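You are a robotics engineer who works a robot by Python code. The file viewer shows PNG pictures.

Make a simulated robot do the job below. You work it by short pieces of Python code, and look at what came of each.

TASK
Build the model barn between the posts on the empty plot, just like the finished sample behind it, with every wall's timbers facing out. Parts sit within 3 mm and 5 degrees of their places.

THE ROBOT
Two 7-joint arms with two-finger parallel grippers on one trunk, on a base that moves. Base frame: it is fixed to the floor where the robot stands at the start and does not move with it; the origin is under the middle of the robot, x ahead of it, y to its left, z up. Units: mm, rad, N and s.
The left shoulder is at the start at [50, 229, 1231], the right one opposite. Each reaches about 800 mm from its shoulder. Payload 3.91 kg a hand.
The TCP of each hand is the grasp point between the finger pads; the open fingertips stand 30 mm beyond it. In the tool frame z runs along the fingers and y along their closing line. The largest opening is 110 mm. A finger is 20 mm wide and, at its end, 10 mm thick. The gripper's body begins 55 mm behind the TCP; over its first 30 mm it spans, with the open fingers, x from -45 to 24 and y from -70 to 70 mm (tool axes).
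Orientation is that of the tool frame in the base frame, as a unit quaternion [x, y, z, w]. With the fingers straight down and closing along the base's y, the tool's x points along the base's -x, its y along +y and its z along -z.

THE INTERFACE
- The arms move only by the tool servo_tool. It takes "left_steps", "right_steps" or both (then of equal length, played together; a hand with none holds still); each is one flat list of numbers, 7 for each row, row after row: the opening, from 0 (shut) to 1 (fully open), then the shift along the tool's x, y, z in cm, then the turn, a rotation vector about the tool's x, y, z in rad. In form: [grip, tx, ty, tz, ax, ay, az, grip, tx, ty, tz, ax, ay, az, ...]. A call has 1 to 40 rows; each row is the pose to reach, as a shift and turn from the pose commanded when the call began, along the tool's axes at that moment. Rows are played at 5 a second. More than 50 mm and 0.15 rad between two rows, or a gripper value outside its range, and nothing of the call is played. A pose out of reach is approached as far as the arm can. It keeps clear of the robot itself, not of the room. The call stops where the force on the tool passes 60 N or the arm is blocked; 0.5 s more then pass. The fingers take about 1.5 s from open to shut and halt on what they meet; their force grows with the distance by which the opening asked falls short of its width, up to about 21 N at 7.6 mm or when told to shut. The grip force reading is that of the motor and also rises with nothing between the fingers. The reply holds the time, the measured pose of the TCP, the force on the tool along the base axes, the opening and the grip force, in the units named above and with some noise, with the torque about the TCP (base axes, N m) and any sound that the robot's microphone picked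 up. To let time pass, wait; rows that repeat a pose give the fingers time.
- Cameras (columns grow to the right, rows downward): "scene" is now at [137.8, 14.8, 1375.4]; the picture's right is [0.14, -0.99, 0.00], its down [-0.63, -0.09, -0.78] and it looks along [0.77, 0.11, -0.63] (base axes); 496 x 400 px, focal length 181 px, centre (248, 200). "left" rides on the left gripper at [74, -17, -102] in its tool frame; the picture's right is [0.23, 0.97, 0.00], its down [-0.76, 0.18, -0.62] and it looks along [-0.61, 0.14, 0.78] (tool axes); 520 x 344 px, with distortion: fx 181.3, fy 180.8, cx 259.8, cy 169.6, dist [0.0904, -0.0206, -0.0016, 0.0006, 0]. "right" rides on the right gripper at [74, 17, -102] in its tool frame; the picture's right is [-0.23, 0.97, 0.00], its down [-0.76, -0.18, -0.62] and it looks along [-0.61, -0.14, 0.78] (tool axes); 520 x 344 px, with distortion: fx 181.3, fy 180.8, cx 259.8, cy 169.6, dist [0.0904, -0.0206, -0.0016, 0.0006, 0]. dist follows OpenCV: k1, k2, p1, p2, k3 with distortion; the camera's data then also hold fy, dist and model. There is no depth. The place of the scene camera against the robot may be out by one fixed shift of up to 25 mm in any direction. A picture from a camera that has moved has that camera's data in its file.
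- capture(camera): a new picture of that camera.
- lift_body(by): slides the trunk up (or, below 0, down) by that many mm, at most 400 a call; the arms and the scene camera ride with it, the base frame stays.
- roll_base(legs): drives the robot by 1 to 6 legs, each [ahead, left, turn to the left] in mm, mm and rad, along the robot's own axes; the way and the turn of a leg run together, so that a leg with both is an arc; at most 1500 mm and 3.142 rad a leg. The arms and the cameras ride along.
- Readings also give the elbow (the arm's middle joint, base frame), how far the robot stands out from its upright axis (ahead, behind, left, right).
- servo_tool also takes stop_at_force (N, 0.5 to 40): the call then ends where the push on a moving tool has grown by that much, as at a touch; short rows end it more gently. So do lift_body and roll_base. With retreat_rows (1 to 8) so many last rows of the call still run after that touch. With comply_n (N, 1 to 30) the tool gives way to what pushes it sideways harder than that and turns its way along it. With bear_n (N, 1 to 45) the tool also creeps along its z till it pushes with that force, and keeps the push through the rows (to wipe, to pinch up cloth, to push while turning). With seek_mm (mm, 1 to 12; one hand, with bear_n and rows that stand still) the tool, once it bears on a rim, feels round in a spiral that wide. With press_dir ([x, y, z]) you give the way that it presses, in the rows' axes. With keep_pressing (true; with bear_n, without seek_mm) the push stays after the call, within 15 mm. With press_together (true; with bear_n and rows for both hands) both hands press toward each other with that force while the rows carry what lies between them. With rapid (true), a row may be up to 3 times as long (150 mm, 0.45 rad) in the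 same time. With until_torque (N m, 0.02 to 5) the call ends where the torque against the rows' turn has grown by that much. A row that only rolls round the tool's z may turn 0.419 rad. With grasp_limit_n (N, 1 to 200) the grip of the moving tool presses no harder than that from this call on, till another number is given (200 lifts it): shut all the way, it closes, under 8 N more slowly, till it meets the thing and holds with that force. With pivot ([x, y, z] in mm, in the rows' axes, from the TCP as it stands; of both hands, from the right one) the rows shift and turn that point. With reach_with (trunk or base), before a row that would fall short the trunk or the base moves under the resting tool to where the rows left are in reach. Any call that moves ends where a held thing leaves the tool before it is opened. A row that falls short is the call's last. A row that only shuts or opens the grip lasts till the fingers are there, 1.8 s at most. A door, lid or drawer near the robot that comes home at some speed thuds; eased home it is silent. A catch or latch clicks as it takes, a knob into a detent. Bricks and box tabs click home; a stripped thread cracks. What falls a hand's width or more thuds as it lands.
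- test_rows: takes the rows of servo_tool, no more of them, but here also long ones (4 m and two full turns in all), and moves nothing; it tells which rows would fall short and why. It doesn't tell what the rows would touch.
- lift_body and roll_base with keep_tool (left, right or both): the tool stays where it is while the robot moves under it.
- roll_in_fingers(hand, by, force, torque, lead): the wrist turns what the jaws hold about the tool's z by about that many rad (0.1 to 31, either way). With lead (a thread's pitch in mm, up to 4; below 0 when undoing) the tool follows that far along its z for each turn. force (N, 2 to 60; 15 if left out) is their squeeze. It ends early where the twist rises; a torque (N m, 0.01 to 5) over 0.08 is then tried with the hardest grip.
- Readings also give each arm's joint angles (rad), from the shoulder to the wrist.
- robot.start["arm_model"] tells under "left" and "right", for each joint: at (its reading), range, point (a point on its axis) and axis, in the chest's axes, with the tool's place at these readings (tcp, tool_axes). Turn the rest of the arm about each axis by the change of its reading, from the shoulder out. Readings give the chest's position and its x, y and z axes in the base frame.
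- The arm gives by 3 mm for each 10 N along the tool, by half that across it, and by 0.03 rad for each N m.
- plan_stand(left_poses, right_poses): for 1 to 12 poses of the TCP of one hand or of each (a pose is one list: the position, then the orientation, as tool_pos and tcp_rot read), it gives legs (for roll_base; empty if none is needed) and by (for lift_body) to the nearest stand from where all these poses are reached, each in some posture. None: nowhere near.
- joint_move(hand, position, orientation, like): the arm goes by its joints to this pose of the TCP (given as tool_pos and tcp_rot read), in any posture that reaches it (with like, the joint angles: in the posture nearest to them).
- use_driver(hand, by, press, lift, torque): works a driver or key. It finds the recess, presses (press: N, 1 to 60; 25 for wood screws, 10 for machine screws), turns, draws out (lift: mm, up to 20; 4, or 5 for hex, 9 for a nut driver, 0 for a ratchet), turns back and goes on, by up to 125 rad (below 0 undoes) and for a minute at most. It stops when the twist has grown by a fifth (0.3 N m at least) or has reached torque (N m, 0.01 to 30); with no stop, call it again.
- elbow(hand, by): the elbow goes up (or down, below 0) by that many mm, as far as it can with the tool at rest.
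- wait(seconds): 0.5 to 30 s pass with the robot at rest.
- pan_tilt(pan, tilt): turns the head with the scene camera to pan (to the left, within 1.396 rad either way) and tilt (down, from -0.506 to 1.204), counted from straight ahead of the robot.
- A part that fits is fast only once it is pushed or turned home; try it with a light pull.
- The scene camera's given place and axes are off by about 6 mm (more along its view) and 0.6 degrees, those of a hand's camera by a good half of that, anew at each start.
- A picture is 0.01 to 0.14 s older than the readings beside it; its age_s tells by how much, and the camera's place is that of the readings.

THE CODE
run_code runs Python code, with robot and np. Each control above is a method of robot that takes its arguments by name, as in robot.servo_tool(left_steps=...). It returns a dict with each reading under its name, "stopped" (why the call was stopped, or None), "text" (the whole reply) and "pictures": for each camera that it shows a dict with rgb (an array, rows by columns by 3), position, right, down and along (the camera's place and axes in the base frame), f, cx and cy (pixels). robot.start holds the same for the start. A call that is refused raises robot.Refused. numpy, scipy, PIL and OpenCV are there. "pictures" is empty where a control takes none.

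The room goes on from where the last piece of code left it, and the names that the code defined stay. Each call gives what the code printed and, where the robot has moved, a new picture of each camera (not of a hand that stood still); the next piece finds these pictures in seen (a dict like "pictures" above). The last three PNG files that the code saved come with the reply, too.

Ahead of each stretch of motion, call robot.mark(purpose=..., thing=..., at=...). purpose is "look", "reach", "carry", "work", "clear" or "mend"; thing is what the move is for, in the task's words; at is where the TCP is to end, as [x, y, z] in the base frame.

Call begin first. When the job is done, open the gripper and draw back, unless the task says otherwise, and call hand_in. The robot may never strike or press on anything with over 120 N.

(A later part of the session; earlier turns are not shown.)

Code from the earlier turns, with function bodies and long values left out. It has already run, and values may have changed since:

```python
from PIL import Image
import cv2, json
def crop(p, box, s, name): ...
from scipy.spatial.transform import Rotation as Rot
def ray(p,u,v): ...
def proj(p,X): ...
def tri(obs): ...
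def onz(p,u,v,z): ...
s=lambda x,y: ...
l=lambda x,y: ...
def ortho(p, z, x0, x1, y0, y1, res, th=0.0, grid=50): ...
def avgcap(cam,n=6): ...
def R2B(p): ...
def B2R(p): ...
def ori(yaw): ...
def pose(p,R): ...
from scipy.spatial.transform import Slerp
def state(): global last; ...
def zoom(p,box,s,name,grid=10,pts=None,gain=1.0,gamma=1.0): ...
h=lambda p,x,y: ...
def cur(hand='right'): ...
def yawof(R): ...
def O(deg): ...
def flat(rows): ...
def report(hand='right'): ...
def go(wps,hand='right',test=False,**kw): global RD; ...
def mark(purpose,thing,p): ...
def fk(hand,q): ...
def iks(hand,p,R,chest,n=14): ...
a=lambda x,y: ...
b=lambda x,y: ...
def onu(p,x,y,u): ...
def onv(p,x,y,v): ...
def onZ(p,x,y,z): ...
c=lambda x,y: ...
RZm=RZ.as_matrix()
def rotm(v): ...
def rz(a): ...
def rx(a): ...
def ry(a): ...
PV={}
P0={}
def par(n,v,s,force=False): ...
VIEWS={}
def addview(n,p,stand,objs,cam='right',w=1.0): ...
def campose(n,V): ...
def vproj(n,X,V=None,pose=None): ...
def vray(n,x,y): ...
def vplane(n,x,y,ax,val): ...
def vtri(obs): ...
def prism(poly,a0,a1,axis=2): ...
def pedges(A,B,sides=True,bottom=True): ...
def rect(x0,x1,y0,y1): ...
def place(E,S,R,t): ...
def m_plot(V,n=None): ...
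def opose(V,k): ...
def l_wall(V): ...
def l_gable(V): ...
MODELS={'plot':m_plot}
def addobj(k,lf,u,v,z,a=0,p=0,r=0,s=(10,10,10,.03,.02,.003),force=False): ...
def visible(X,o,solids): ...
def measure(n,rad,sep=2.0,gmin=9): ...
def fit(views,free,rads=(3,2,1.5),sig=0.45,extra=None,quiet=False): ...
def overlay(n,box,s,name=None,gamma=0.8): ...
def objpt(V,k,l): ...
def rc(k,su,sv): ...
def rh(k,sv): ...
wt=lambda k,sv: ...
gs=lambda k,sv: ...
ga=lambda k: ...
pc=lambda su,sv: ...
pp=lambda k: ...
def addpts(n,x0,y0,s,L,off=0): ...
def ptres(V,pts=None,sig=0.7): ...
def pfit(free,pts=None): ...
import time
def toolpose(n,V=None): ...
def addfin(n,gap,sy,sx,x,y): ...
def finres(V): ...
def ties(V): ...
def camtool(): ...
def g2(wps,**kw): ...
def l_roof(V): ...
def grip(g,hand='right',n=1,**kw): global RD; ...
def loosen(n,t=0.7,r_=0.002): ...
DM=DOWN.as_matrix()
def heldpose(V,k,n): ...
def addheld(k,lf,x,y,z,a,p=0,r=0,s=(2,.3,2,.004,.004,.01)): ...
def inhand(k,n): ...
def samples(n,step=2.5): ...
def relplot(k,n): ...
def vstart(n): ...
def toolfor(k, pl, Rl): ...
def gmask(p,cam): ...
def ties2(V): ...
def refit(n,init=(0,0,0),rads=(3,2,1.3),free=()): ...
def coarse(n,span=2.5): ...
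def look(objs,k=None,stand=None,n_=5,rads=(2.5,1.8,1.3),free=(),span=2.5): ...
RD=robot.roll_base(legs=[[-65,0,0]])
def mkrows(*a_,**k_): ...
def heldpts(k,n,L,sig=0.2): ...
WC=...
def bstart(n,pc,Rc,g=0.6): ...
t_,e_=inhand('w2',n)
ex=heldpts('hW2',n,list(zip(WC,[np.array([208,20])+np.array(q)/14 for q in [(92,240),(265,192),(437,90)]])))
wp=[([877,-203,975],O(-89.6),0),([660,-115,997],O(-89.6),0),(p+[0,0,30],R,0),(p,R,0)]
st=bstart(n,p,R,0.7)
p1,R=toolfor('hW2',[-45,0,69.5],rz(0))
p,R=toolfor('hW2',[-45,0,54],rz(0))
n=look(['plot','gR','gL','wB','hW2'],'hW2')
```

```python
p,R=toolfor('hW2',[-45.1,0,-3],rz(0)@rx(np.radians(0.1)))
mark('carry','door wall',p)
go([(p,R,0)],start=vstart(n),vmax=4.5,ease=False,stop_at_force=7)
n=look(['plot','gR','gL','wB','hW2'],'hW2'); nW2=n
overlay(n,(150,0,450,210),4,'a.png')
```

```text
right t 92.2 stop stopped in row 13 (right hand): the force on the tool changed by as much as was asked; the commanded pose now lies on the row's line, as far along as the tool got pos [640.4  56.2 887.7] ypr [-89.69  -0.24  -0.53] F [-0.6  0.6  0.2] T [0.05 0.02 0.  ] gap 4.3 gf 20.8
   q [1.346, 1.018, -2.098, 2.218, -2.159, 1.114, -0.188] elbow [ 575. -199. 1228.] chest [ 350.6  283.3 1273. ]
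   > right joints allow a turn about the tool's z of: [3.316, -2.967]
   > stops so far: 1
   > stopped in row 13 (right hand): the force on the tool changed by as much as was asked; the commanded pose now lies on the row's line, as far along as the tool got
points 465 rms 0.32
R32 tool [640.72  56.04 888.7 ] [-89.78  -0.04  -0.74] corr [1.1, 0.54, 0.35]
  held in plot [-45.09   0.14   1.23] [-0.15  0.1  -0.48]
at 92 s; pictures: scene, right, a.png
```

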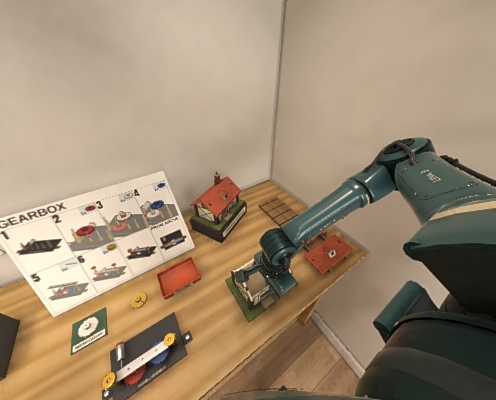

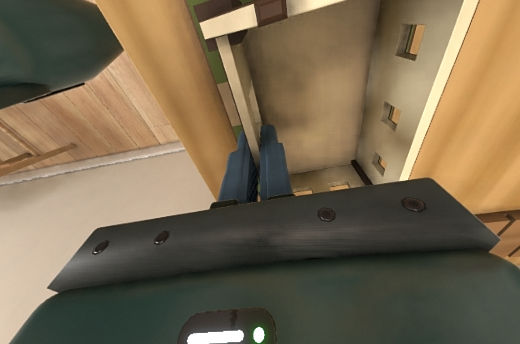

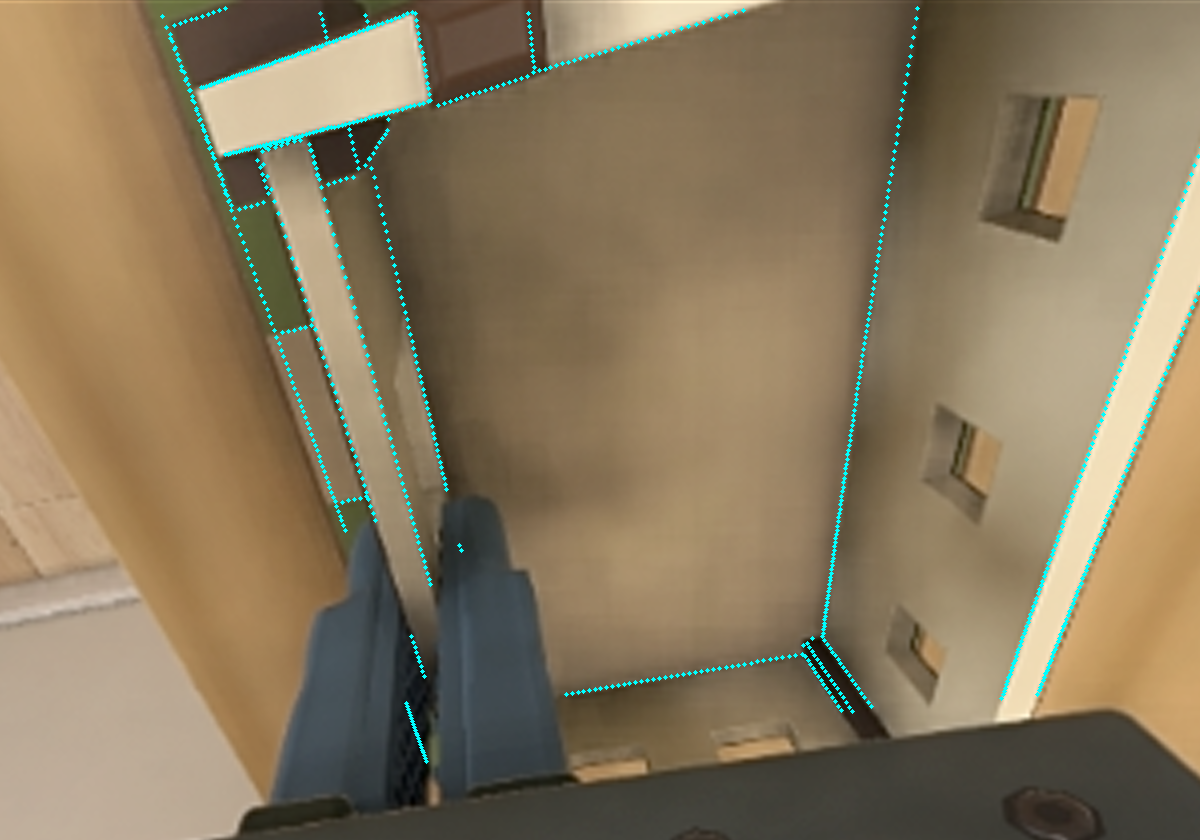

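```python
def ptof(k,l,n):
    R,t=opose(PV,k); return vproj(n,R@np.array(l,float)+t)[0]
def tiles(k,l,views,half=28,s=7,ov=False,cols=3,fn=None):
    ims=[];boxes={}
    for n_ in views:
        c_=(ptof(k,l,n_) if k else vproj(n_,np.array(l,float))[0]).round().astype(int); box=(c_[0]-half,c_[1]-half,c_[0]+half,c_[1]+half); boxes[n_]=box
        im=(overlay(n_,box,s,gamma=0.7) if ov else zoom(VIEWS[n_]['p'],box,s,None,gamma=0.7)).copy(); cv2.putText(im,n_,(4,14),0,0.5,(255,255,255),1); ims.append(im)
    while len(ims)%cols: ims.append(np.zeros_like(ims[0]))
    Image.fromarray(np.vstack([np.hstack(ims[i:i+cols]) for i in range(0,len(ims),cols)])).save(fn); return boxes
bS=tiles('roofB',(18,43,10),['R3','R4','R15','R21','R22','R10'],half=25,s=8,fn='a.png')
bD=tiles('roofF',(-8,0,10),['R3','R4','R15','R21','R23','R10'],half=33,s=6,fn='b.png')
bC=tiles(None,(801,-80,855),['R3','R4','R5a','R6','R30','R2'],half=20,s=10,fn='c.png')
print(bS,bD,bC)
```

```text
{'R3': (np.int64(104), np.int64(92), np.int64(154), np.int64(142)), 'R4': (np.int64(166), np.int64(126), np.int64(216), np.int64(176)), 'R15': (np.int64(54), np.int64(158), np.int64(104), np.int64(208)), 'R21': (np.int64(154), np.int64(139), np.int64(204), np.int64(189)), 'R22': (np.int64(138), np.int64(169), np.int64(188), np.int64(219)), 'R10': (np.int64(91), np.int64(125), np.int64(141), np.int64(175))} {'R3': (np.int64(76), np.int64(16), np.int64(142), np.int64(82)), 'R4': (np.int64(110), np.int64(61), np.int64(176), np.int64(127)), 'R15': (np.int64(-9), np.int64(59), np.int64(57), np.int64(125)), 'R21': (np.int64(41), np.int64(117), np.int64(107), np.int64(183)), 'R23': (np.int64(118), np.int64(90), np.int64(184), np.int64(156)), 'R10': (np.int64(54), np.int64(40), np.int64(120), np.int64(106))} {'R3': (np.int64(207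), np.int64(117), np.int64(247), np.int64(157)), 'R4': (np.int64(268), np.int64(94), np.int64(308), np.int64(134)), 'R5a': (np.int64(198), np.int64(166), np.int64(238), np.int64(206)), 'R6': (np.int64(195), np.int64(19), np.int64(235), np.int64(59)), 'R30': (np.int64(374), np.int64(152), np.int64(414), np.int64(192)), 'R2': (np.int64(230), np.int64(173), np.int64(270), np.int64(213))}
at 92 s; pictures: a.png, b.png, c.png
```

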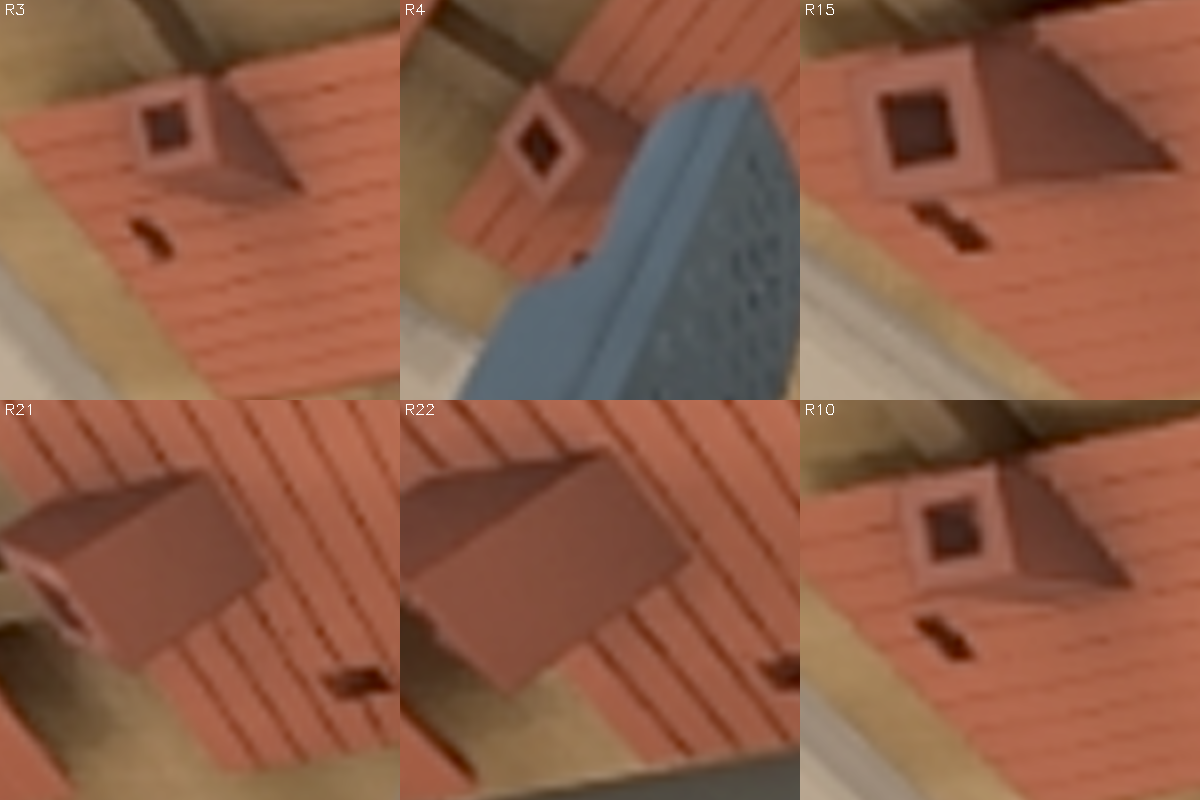

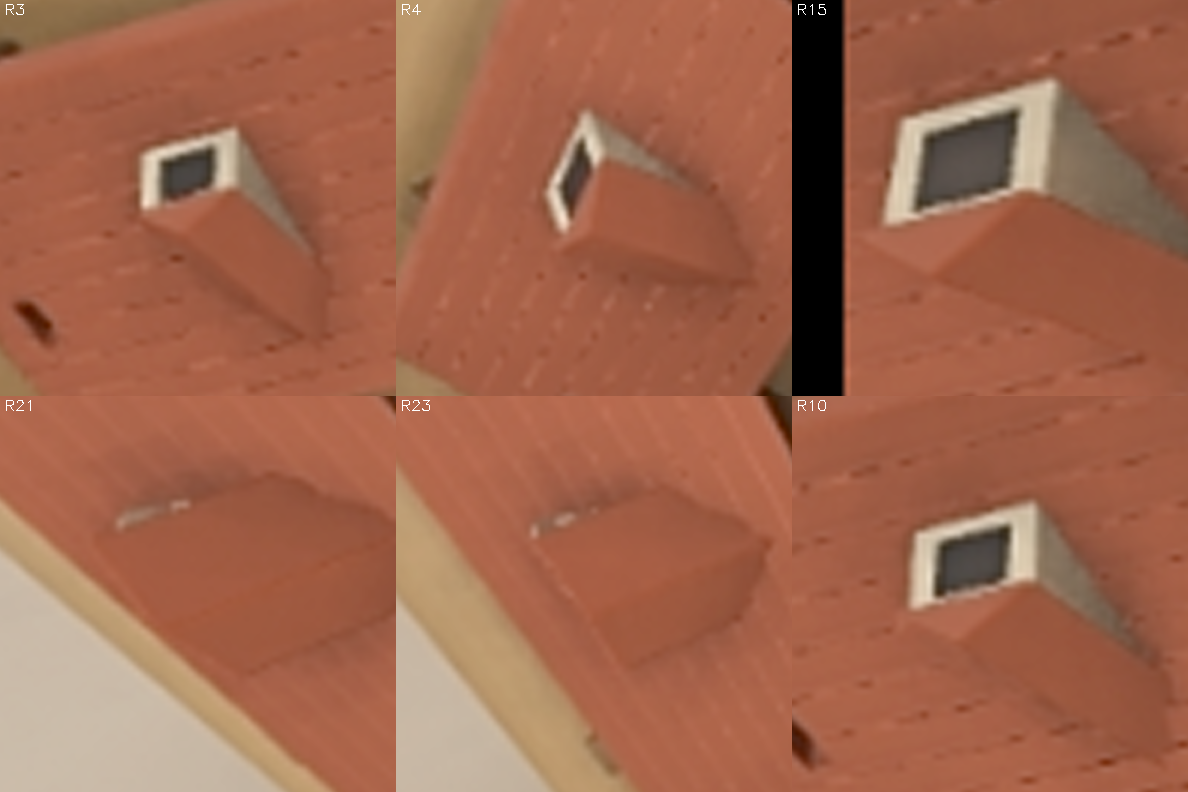

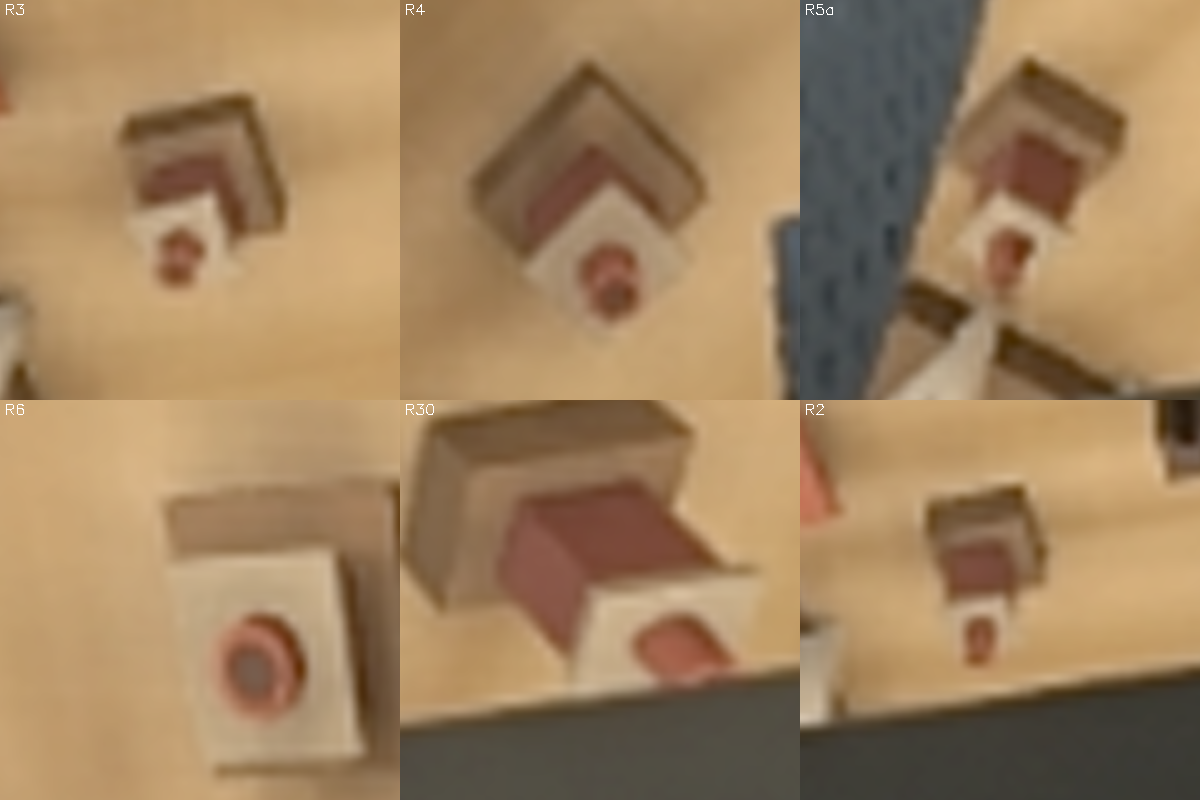

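```python
def T(b_,s,n_,x,y):
    w=(b_[n_][2]-b_[n_][0])*s; return (n_,b_[n_][0]+(x%w)/s,b_[n_][1]+(y%w)/s)
TP=np.radians(38.3)
def plumb(k,X):
    R,t=opose(PV,k); l=R.T@(np.array(X)-t); return np.array([l[0]*np.cos(TP)-l[2]*np.sin(TP),l[1],l[0]*np.sin(TP)+l[2]*np.cos(TP)]).round(1)
s_=lambda *a_:T(bS,8,*a_)
for nm,o in [('top eave L',[s_('R3',214,163),s_('R4',583,146),s_('R15',996,185),s_('R21',62,570),s_('R10',1018,573)]),
             ('top ridge L',[s_('R3',203,75),s_('R4',542,83),s_('R15',972,42),s_('R21',0,538),s_('R10',996,462)]),
             ('top eave R',[s_('R3',140,178),s_('R4',543,203),s_('R15',873,200),s_('R21',133,672),s_('R22',510,695),s_('R10',915,592)]),
             ('foot eave L',[s_('R3',303,192),s_('R15',1180,168),s_('R21',205,470),s_('R22',603,450),s_('R10',1135,585)]),
             ('foot eave R',[s_('R21',268,577),s_('R22',690,555)]),
             ('hole eave L',[s_('R3',191,146),s_('R15',958,157),s_('R10',982,555)]),('hole ridge R',[s_('R3',142,110),s_('R15',878,95),s_('R10',924,507)])]:
    X,e=vtri(o); print(nm,X,e,plumb('roofB',X))
d_=lambda *a_:T(bD,6,*a_)
for nm,o in [('face bot L',[d_('R3',235,128),d_('R4',587,110),d_('R15',1056,80),d_('R10',1036,501)]),('face bot R',[d_('R3',141,155),d_('R4',547,190),d_('R15',903,120),d_('R10',914,534)]),
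             ('cap L front',[d_('R3',230,188),d_('R4',603,156),d_('R15',1025,190),d_('R10',1027,579),d_('R21',95,535),d_('R23',531,538)]),('cap apex',[d_('R3',183,234),d_('R4',578,230),d_('R15',932,275),d_('R10',958,641),d_('R21',160,637),d_('R23',585,617)]),
             ('cap R front',[d_('R21',245,677),d_('R23',630,667),d_('R15',850,232),d_('R4',558,245)]),('cap back',[d_('R3',320,338),d_('R4',755,283),d_('R23',772,541)])]:
    X,e=vtri(o); print(nm,X,e,plumb('roofF',X))
c_=lambda *a_:T(bC,10,*a_)
for nm,o in [('cap NL',[c_('R3',216,195),c_('R4',610,183),c_('R5a',1003,192),c_('R6',167,562),c_('R30',590,595)]),('cap FL',[c_('R3',241,268),c_('R4',693,253),c_('R5a',1068,232),c_('R6',333,548),c_('R30',760,573)]),('cap NR',[c_('R3',130,217),c_('R4',524,268),c_('R6',203,765)]),
             ('pot top',[c_('R3',178,268),c_('R4',615,297),c_('R6',248,672)]),('body NL foot',[c_('R3',224,152),c_('R4',594,145),c_('R5a',1022,130),c_('R30',522,500)]),('body FL foot',[c_('R5a',1085,168),c_('R30',640,480)]),('block NL top',[c_('R3',246,115),c_('R4',588,85),c_('R30',470,465),c_('R6',165,500)]),('block NL bot',[c_('R3',249,95),c_('R4',590,62),c_('R30',430,425)])]:
    X,e=vtri(o); print(nm,X,e)
```

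```text
top eave L [ 714.8 -231.   860. ] [0.4, 1.6, 0.6, 0.8, 0.5] [ 8.9 26.8 32. ]
top ridge L [ 699.7 -231.4  846.8] [0.7, 0.5, 0.4, 0.7, 0.3] [28.9 27.1 31.1]
top eave R [ 714.6 -250.2  859.9] [0.6, 1.1, 0.3, 0.6, 0.6, 0.4] [ 9.2 46.  32.1]
foot eave L [ 729.9 -230.3  841.1] [0.2, 0.1, 0.2, 0.3, 0.4] [ 8.9 26.2  7.8]
foot eave R [ 727.2 -252.9  837.2] [0.1, 0.1] [13.5 48.8  6.5]
hole eave L [ 711.2 -235.8  857.7] [0.2, 0.2, 0.4] [13.2 31.6 32.4]
hole ridge R [ 703.2 -245.9  850.8] [0.2, 0.4, 0.2] [23.8 41.6 32.1]
face bot L [ 614.7 -191.8  840.5] [0.1, 0.3, 0.1, 0.2] [-14.8  13.2 -11.6]
face bot R [ 614.8 -217.1  841.5] [0.6, 0.7, 0.4, 0.4] [-15.5 -12.1 -10.8]
cap L front [ 625.3 -190.6  856.6] [0.7, 0.6, 0.6, 0.4, 1.3, 0.3] [-16.6  14.3   7.6]
cap apex [ 630.8 -204.9  864.8] [1.1, 1.7, 0.5, 0.5, 0.9, 0.0] [-17.4   0.   17.4]
cap R front [ 625.  -220.3  855.3] [0.6, 0.9, 0.8, 1.3] [-16.1 -15.3   6.3]
cap back [ 659.9 -206.3  836.4] [0.6, 0.7, 0.3] [23.  -1.6 13.4]
cap NL [798.9 -76.3 857.8] [0.9, 0.4, 0.7, 0.4, 1.1]
cap FL [817.  -76.  858.3] [0.4, 0.6, 0.8, 0.8, 0.5]
cap NR [799.1 -94.5 859.4] [0.7, 0.3, 0.8]
pot top [808.1 -85.5 869.5] [0.6, 0.6, 0.3]
body NL foot [800.9 -77.8 835.5] [0.7, 0.5, 0.4, 0.2]
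body FL foot [821.4 -84.9 827.5] [0.2, 0.2]
block NL top [794.6 -71.9 832.2] [1.3, 1.1, 0.1, 0.2]
block NL bot [794.8 -71.7 821.8] [0.5, 0.5, 0.7]
at 92 s; pictures: none, as the robot has not moved
```

```python
for k,v,s__ in [('soH',18.8,1),('soY',36.7,1),('soA',10,.7),('soN',32,1),('soI',5.1,.5),('doH',-15,1),('doW',12.7,1),('caH',-16.6,1),('caW',15,1),('caN',7,1),('caA',17.4,1),('pitch',TP,.01),
                ('chB',7.7,.7),('chC',9.2,.7),('chZ0',10,2),('chZ1',34,2),('chZ2',36.5,2),('chK',13.5,1),('plF',71,2)]: par(k,v,s__)
def unplumb(V,Q):
    c,s=np.cos(V['pitch']),np.sin(V['pitch']); Q=np.array(Q,float); return np.stack([Q[...,0]*c+Q[...,2]*s,Q[...,1],-Q[...,0]*s+Q[...,2]*c],-1)
def l_roofB(V):
    E,S=l_roof(V); tn=np.tan(V['pitch']); a_,i_=V['soA'],V['soI']
    A,B=prism(rect(V['soH']-a_,V['soH']+a_,V['soY']-a_,V['soY']+a_),0,V['soN']); A[:,2]=A[:,0]*tn
    A,B=unplumb(V,A),unplumb(V,B); S=S+[(A,B)]; E=E+[pedges(A,B)]
    A,B=prism(rect(V['soH']-i_,V['soH']+i_,V['soY']-i_,V['soY']+i_),0,V['soN']); E.append(pedges(unplumb(V,A),unplumb(V,B),False,False))
    return E,S
def l_roofF(V):
    E,S=l_roof(V); tn=np.tan(V['pitch']); h,w,N=V['doH'],V['doW'],V['caN']
    A,B=prism([(h,h*tn),(N/tn,N),(h,N)],-w,w,1); A,B=unplumb(V,A),unplumb(V,B); S=S+[(A,B)]; E=E+[pedges(A,B)]
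    A,B=prism([(-V['caW'],N),(V['caW'],N),(0,V['caA'])],V['caH'],0,0); B[:,0]=B[:,2]/tn; A,B=unplumb(V,A),unplumb(V,B); S.append((A,B)); E.append(pedges(A,B))
    return E,S
def l_chim(V):   # z=0 at the table
    S=[prism(rect(-V['chB'],V['chB'],-V['chB'],V['chB']),V['chZ0'],V['chZ1']),prism(rect(-V['chC'],V['chC'],-V['chC'],V['chC']),V['chZ1'],V['chZ2'])]
    return [pedges(*S[0]),pedges(*S[1])],S
def l_block(V):
    A,B=prism(rect(-V['chK'],V['chK'],-V['chK'],V['chK']),0,V['chZ0']); return [pedges(A,B)],[(A,B)]
MODELS['roofB']=lambda V,n=None: place(*l_roofB(V),*opose(V,'roofB')); MODELS['roofF']=lambda V,n=None: place(*l_roofF(V),*opose(V,'roofF'))
addobj('chim',l_chim,808,-85.3,822.3,a=0.006,s=(2,2,1,.03,.001,.001)); MODELS['block']=lambda V,n=None: place(*l_block(V),*opose(V,'chim'))
_mp=m_plot
def m_plot2(V,n=None):
    V2=dict(V); E,S=_mp(V); Z=rz(V['plot.a']); t=np.array([V['plot.u'],V['plot.v'],V['plot.z']])
    def fix(X):
        L=(X-t)@Z; L[...,0]=np.where(np.abs(L[...,0]+V['plU'])<1e-6,-V['plF'],L[...,0]); return L@Z.T+t
    return fix(E),[fix(s_) for s_ in S]
MODELS['plot']=m_plot2; PV['plU']=P0['plU']=67
addobj('wF',l_wall,PV['plot.u']-45,PV['plot.v']-45*PV['plot.a'],PV['plot.z'],a=PV['plot.a'],s=(.5,.7,.3,.004,.01,.003))
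for n_ in ('R3','R4','R5a','R6','R30','R16'):
    if 'chim' not in VIEWS[n_]['objs']: VIEWS[n_]['objs']=VIEWS[n_]['objs']+['chim','block']
USE=['R3','R4','R5a','R6','R8','R10','R15','R16','R18','R20','R21','R23','R24','R27','R30','R32']
SHAPE=[k for k in PV if '.' not in k and k not in ('gabL','gabH','wallL','grooveW','grooveB','flU','flV')]
FREE=SHAPE+[k+'.' for k in ['plot','roofF','roofB','gR','gL','wB','chim','right']+USE]
t0=time.time(); fit(USE,FREE,rads=(1.6,1.3),extra=finres); print(time.time()-t0)
tiles('roofB',(18,43,10),['R3','R4','R15','R21','R22','R10'],half=25,s=8,ov=True,fn='a.png')
tiles('roofF',(-8,0,10),['R3','R4','R15','R21','R23','R10'],half=33,s=6,ov=True,fn='b.png')
tiles(None,(808,-85,850),['R3','R4','R5a','R6','R30','R16'],half=20,s=10,ov=True,fn='c.png');
```

```text
points 9829 rms 0.23
plot.u 686.09(0.18), plot.v 55.68(0.16), plot.z 830.57(0.25), plot.a 0.0054(0.0007), hu 45.0054(0.0400), hv 70.0265(0.0554), postH 61.98(0.15), postA 6.96(0.02), plU 67.42(0.08), plV 94.92(0.10), pa 2.00(0.12), pb 38.07(0.14), wallH 61.46(0.19), T 5.00(0.02), gabW 51.85(0.09), gabHs 61.32(0.25), gabHa 102.07(0.25), pegY 26.09(0.09), pegW 7.85(0.10), pegZ 90.31(0.23), pegT 4.87(0.08), rfV 84.86(0.11), rfT 6.00(0.13), hoX 8.62(0.16), hoL 10.98(0.30), hoY 69.95(0.12), hoW 6.23(0.17), roofF.u 633.75(0.16), roofF.v -204.57(0.17), roofF.z 840.61(0.26), roofF.a 0.0058(0.0011), roofF.p 0.0043(0.0014), roofF.r -0.0008(0.0012), roofB.u 741.74(0.15), roofB.v -203.92(0.14), roofB.z 840.81(0.24), roofB.a 3.1474(0.0012), roofB.p 0.0045(0.0014), roofB.r -0.0005(0.0012), right.tx 0.20(0.08), right.rx -0.0023(0.0007), right.ty 1.62(0.13), right.ry -0.0035(0.0006), right.tz 7.58(0.21), right.rz -0.0022(0.0006), right.f -0.12(0.16), rfS 5.13(0.07), rfE 36.49(0.10), gR.u 686.86(0.23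), gR.v -14.85(0.23), gR.z 831.23(0.26), gR.a 1.5787(0.0021), gR.p 0.0092(0.0020), gR.r -0.0005(0.0022), gL.u 685.90(0.32), gL.v 125.79(0.28), gL.z 830.74(0.24), gL.a -1.5634(0.0026), gL.p 0.0032(0.0028), gL.r -0.0010(0.0027), wB.u 731.68(0.23), wB.v 55.80(0.70), wB.z 830.60(0.28), wB.a 3.1501(0.0020), wB.p 0.0076(0.0026), wB.r 0.0009(0.0026), soH 18.86(0.27), soY 36.10(0.18), soA 10.06(0.13), soN 32.63(0.19), soI 5.20(0.24), doH -15.01(0.12), doW 13.07(0.16), caH -17.00(0.21), caW 15.03(0.21), caN 7.99(0.18), caA 17.90(0.22), pitch 0.6621(0.0057), chB 7.93(0.19), chC 9.29(0.23), chZ0 13.10(0.51), chZ1 34.43(1.77), chZ2 37.16(1.19), chK 14.14(0.14), plF 71.35(0.09), chim.u 808.65(0.21), chim.v -85.60(0.16), chim.z 821.32(0.51), chim.a 0.0039(0.0119), chim.p -0.0000(0.0010), chim.r -0.0000(0.0010)
34.21378254890442
at 92 s; pictures: a.png, b.png, c.png
```

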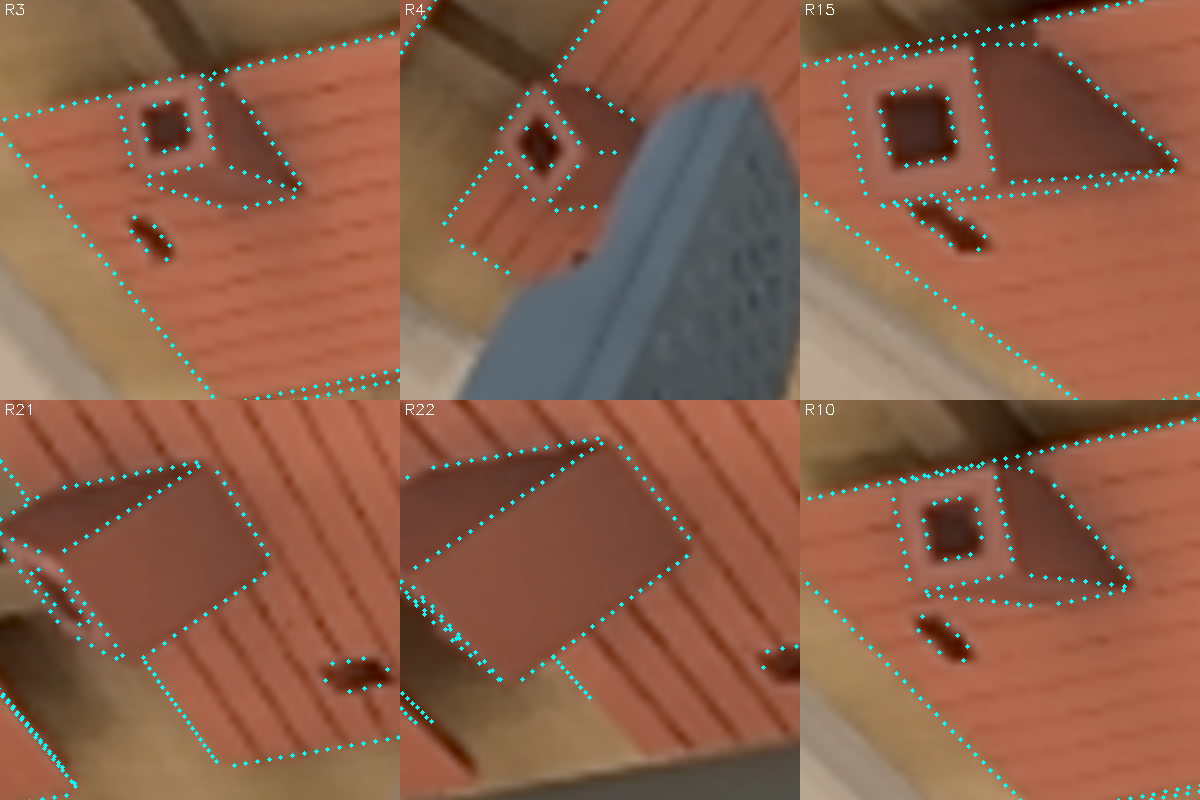

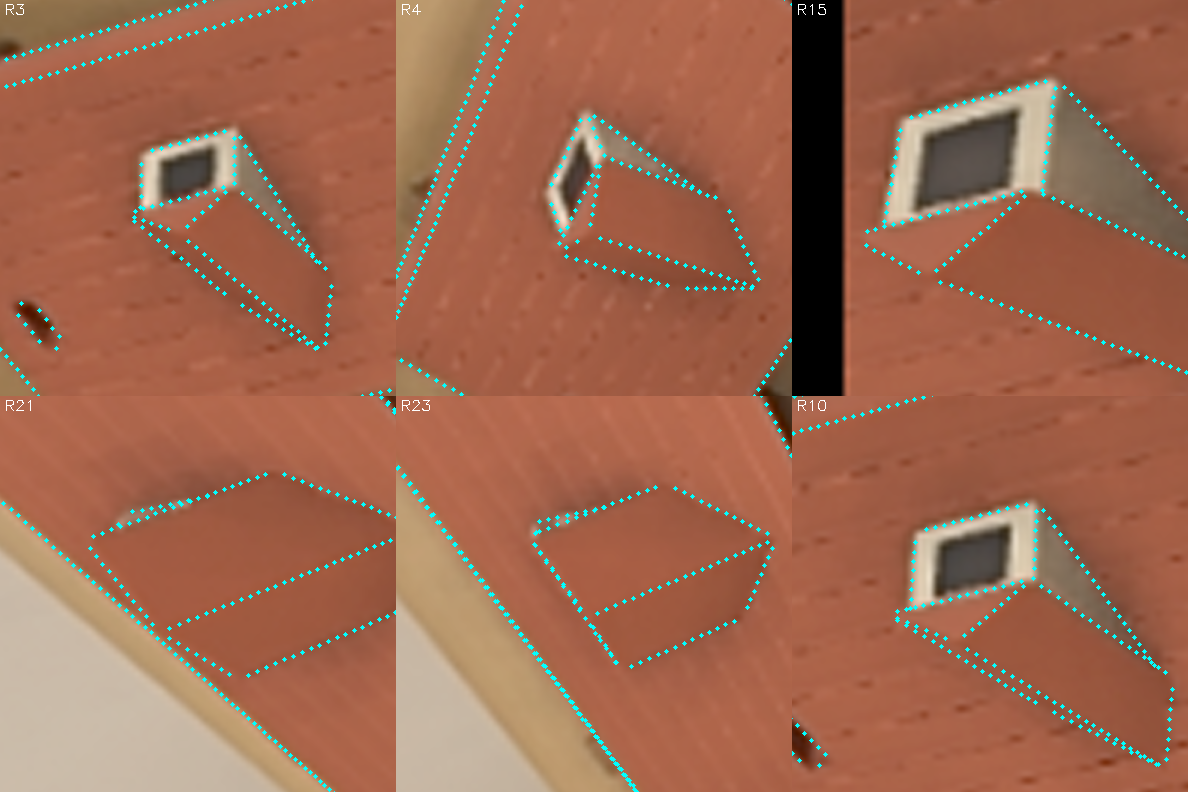

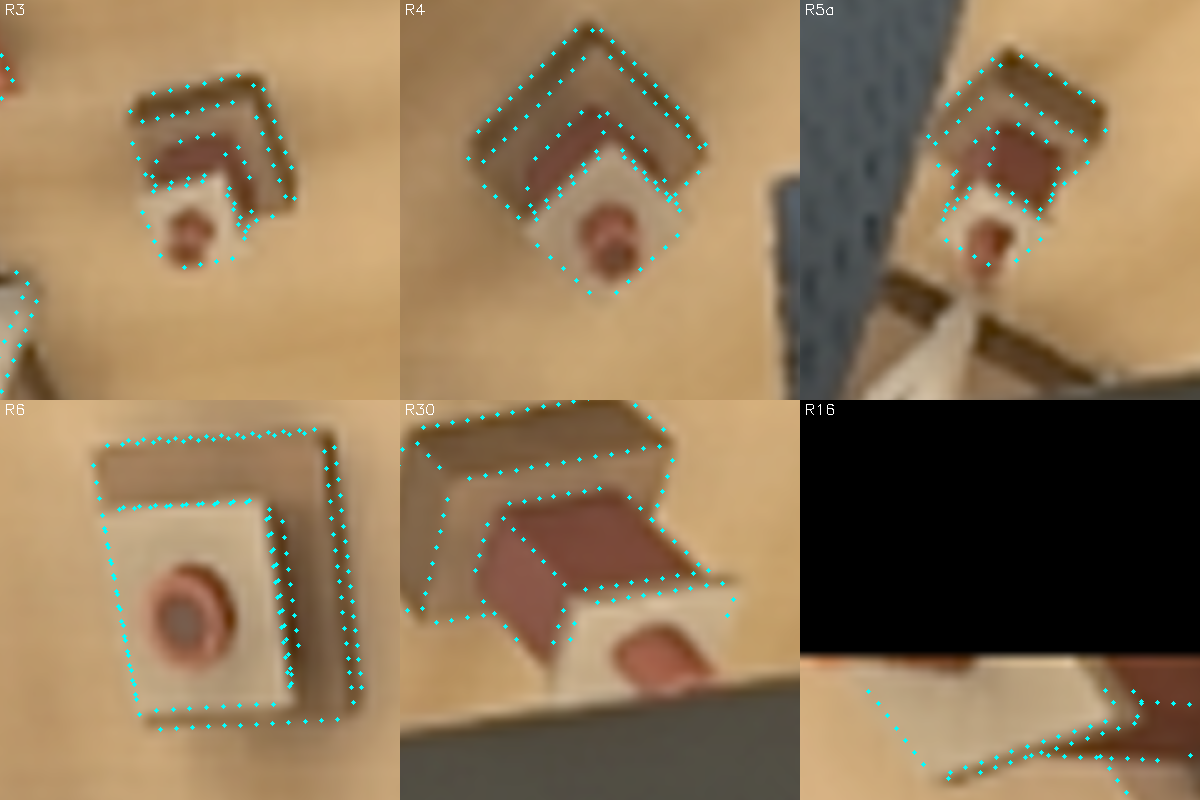

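```python
def roofgrasp(k,h,y,n_,flip=False):
    Ro,t=opose(PV,k); Ru=Ro@ry(PV['pitch'])@rz(np.pi if flip else 0)
    return Ro@unplumb(PV,[h,y,n_])+t, Rot.from_matrix(RZm@Ru@DM)
gB,RB=roofgrasp('roofB',14,PV['soY'],51); hB,_=roofgrasp('roofB',14,PV['soY'],82); h2B,_=roofgrasp('roofB',14,PV['soY'],120)
print(gB,hB,h2B,yawof(RB))
st=vstart(n)
wpB=[(st[0]+[0,0,90],st[1],0.18),([650,-110,985],Slerp([0,1],Rot.concatenate([st[1],RB]))([0.6])[0],0.3),(h2B,RB,0.31),(hB,RB,0.31)]
go(wpB+[(gB,RB,0.31),(gB+[0,0,40],RB,0.31),([704,-200,1030],O(-179.7),0.31),([704,19,1030],O(-179.7),0.31),([704,19,963],O(-179.7),0.31)],start=st,vmax=40,wmax=0.14,blend=20,test=True)
RD0=dict(RD)
for nm,p_,R_ in [('pickB',gB,RB),('hover',hB,RB),('pickF',*roofgrasp('roofF',-11,0,31,True))]:
    sol=iks('right',p_,R_,np.array([350.6,283.3,1273]),10); print(nm,len(sol))
    for q,e in sol[:1]+sol[len(sol)//2:len(sol)//2+1]+sol[-1:]: print('   ',q.round(2),e.round(0),'wrist',(fk('right',q)[2][5]+[350.6,283.3,1273]).round(0))
```

```text
[ 699.41165071 -240.27712354  872.21749701] [ 680.24457993 -240.3999194   896.58157547] [ 656.74946091 -240.55044336  926.44722002] [-179.58  -38.19    0.29]
32 rows: every row is in reach
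pickB 4
    [ 1.44  1.62 -2.35  1.72 -0.09 -0.11 -1.52] [ 398. -256. 1259.] wrist [ 582. -241. 1022.]
    [ 0.77  1.6  -1.71  1.72 -0.32 -0.12 -1.26] [ 405. -256. 1264.] wrist [ 582. -241. 1022.]
    [ 0.58  1.6  -1.53  1.72 -0.36 -0.12 -1.21] [ 407. -256. 1265.] wrist [ 582. -241. 1022.]
hover 6
    [-0.84  0.93  0.5   1.82  1.14 -0.62  2.99] [ 280. -200. 1141.] wrist [ 563. -241. 1046.]
    [ 1.19  1.73 -2.07  1.82 -2.86  0.12  1.21] [ 369. -255. 1275.] wrist [ 563. -241. 1046.]
    [ 0.51  1.7  -1.47  1.82 -0.49 -0.13 -1.07] [ 392. -256. 1293.] wrist [ 563. -241. 1046.]
pickF 3
    [ 0.8   1.16 -1.34  1.3  -1.65  1.69  0.12] [ 506. -222. 1178.] wrist [ 762. -204. 1021.]
    [ 0.98  1.17 -1.6   1.3  -1.56  1.62  0.13] [ 517. -223. 1195.] wrist [ 761. -203. 1021.]
    [ 1.05  1.16 -1.69  1.3  -1.52  1.59  0.13] [ 521. -223. 1200.] wrist [ 762. -204. 1021.]
at 92 s; pictures: scene
```

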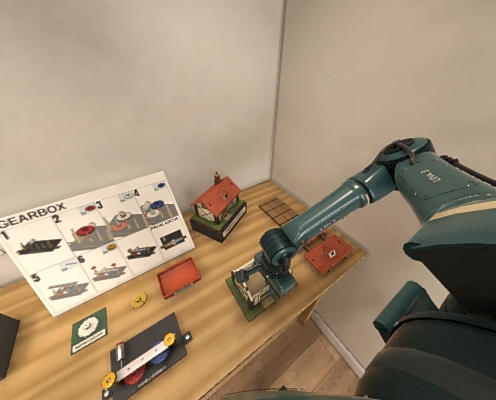

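```python
print('skirting foot',vplane('R18',170+720/4,600/4,2,0),vplane('R18',170+712/4,730/4,2,0),'top',[vplane('R18',170+755/4,600/4,2,z) for z in (70,100)])
print('table edge',vplane('R21',600/3.2,650/3.2,2,822),vplane('R7',110+600/4.4,10+717/4.4,2,822),vplane('R7',110+1200/4.4,10+607/4.4,2,822))
zoom(VIEWS['R7']['p'],(360,0,520,200),5,'a.png'); zoom(VIEWS['R6']['p'],(360,0,520,200),5,'b.png')
```

```text
skirting foot [ -75.44 -338.65    0.  ] [-396.01 -347.97    0.  ] top [array([ -34.5 , -362.98,   70.  ]), array([ -11.22, -349.11,  100.  ])]
table edge [ 677.36 -343.41  822.  ] [ 868.95 -330.48  822.  ] [1087.85 -329.77  822.  ]
at 92 s; pictures: a.png, b.png
```

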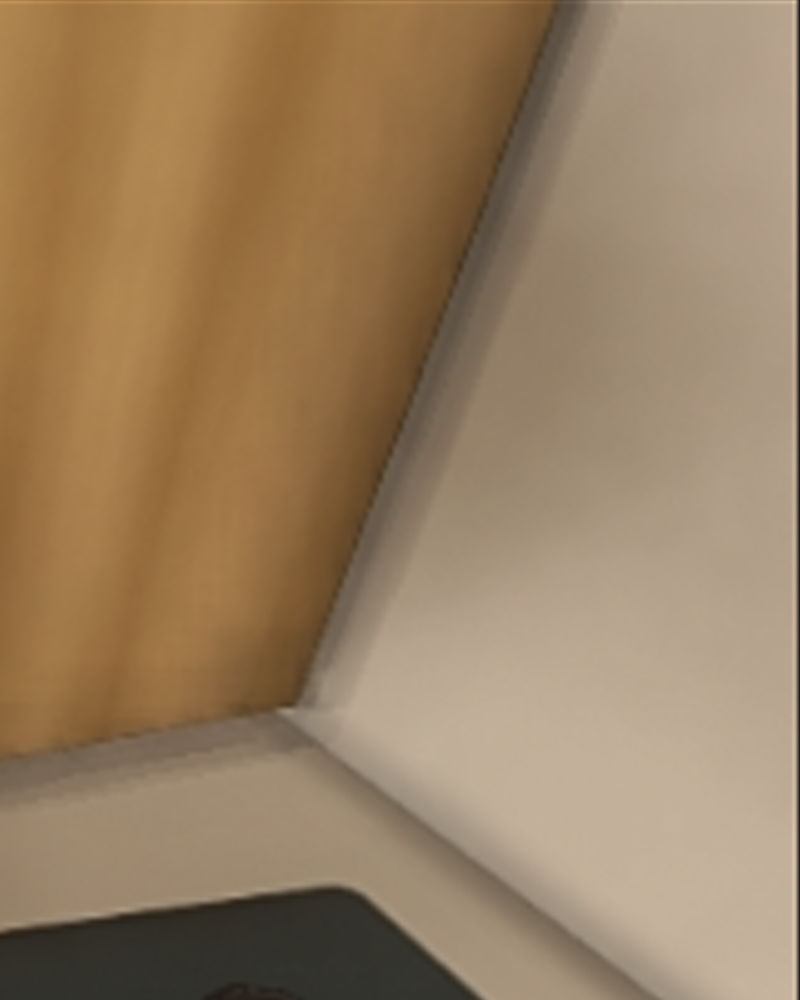

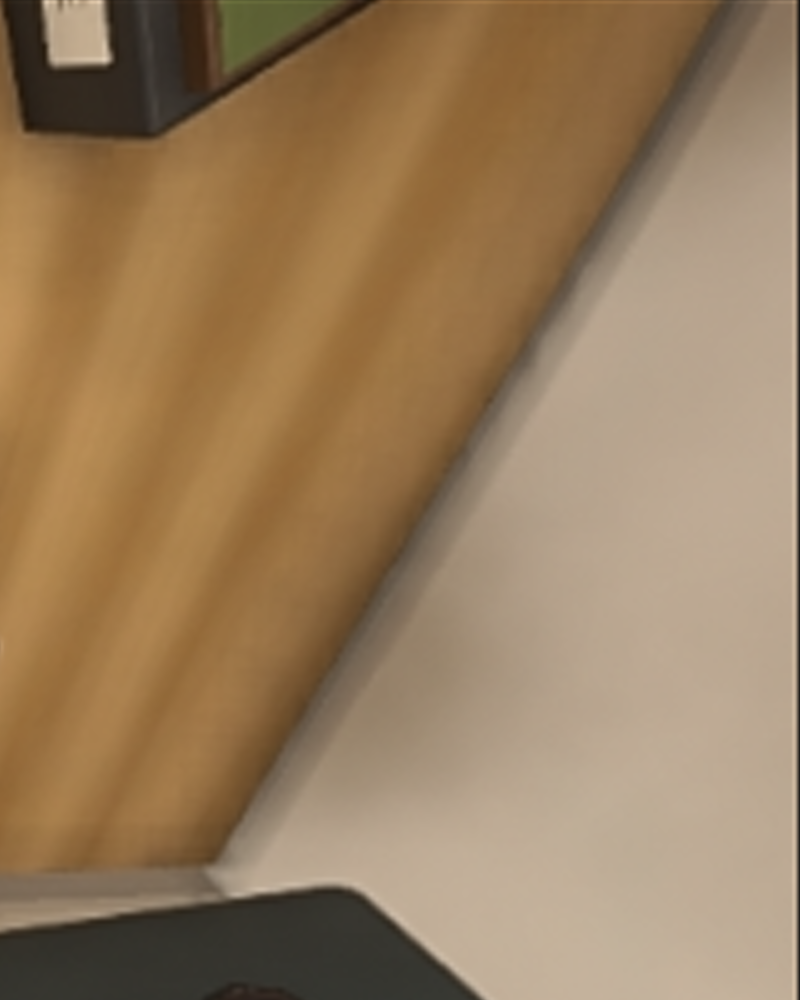

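```python
mark('clear','door wall',[640,56,978])
grip(0.18)
st=vstart(n); wpB[0]=(st[0]+[0,0,90],st[1],0.18)
mark('reach','rear roof panel',hB)
go(wpB,start=st,vmax=26,wmax=0.11,blend=20)
n=look(['roofB','roofF','rack','chim','block'])
overlay(n,(100,0,460,220),3.6,'a.png')
```

```text
right t 92.8 stop None pos [640.3  56.1 887.7] ypr [-89.69  -0.24  -0.53] F [ 0.  -0.2 -0.2] T [-0.04  0.    0.  ] gap 19.5 gf 0.1
   q [1.346, 1.018, -2.098, 2.218, -2.159, 1.114, -0.188] elbow [ 575. -199. 1228.] chest [ 350.8  283.3 1273.1]
   > right joints allow a turn about the tool's z of: [3.316, -2.967]
   > stops so far: 1
right t 98.0 stop None pos [ 681.1 -243.1  895.1] ypr [-179.16  -38.18    0.69] F [0.7 0.1 0.3] T [ 0.02  0.   -0.02] gap 33.5 gf 0.1
   q [1.721, 1.819, -2.482, 1.792, -2.121, 0.182, 0.363] elbow [ 342. -248. 1251.] chest [ 349.4  283.1 1274.4]
   > right joints allow a turn about the tool's z of: [2.793, -4.189]
   > stops so far: 1
points 344 rms 0.3
R33 tool [ 681.46 -243.06  895.62] [-179.13  -38.15    0.75] corr [-0.22, -0.66, -0.18]
at 98 s; pictures: scene, right, a.png
```

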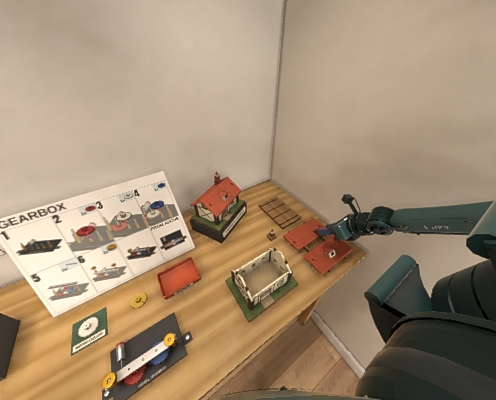

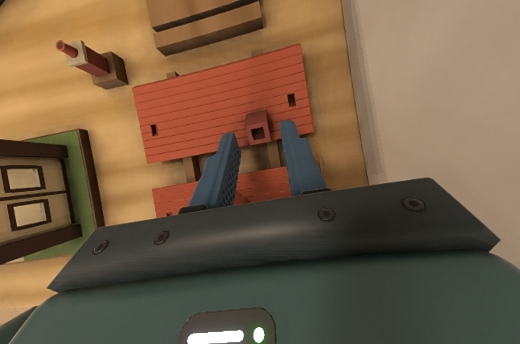

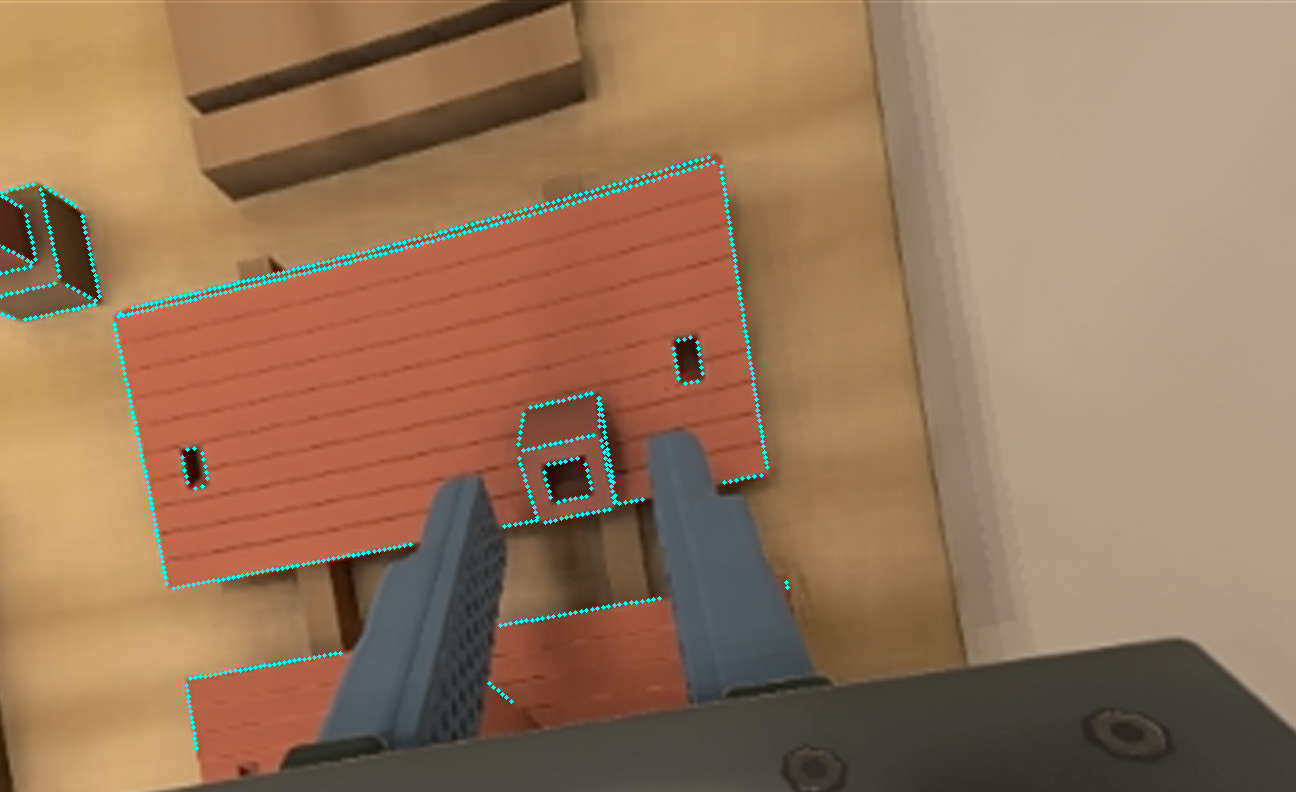

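```python
mark('reach','rear roof panel',gB)
go([(gB,RB,0.27)],start=bstart(n,hB,RB,0.85),vmax=5,ease=False,stop_at_force=4)
n=look(['roofB','roofF','rack','chim','block'])
print('tcp in plumb frame',plumb('roofB',toolpose(n)[1]))
overlay(n,(100,0,400,220),4,'a.png')
```

```text
right t 100.0 stop None pos [ 698.6 -241.4  874.5] ypr [-179.6   -37.81    0.6 ] F [ 0.  -0.2  1.4] T [ 0.01 -0.    0.  ] gap 29.6 gf 0.0
   q [1.696, 1.656, -2.58, 1.716, -2.873, 0.105, 1.237] elbow [ 392. -254. 1255.] chest [ 349.5  283.1 1274.2]
   > right joints allow a turn about the tool's z of: [0.0, 0.0]
   > stops so far: 1
points 513 rms 0.3
R34 tool [ 699.39 -240.38  874.19] [-179.58  -37.79    0.54] corr [0.07, 0.24, -1.21]
tcp in plumb frame [12.5 36.2 52.6]
at 100 s; pictures: scene, right, a.png
```

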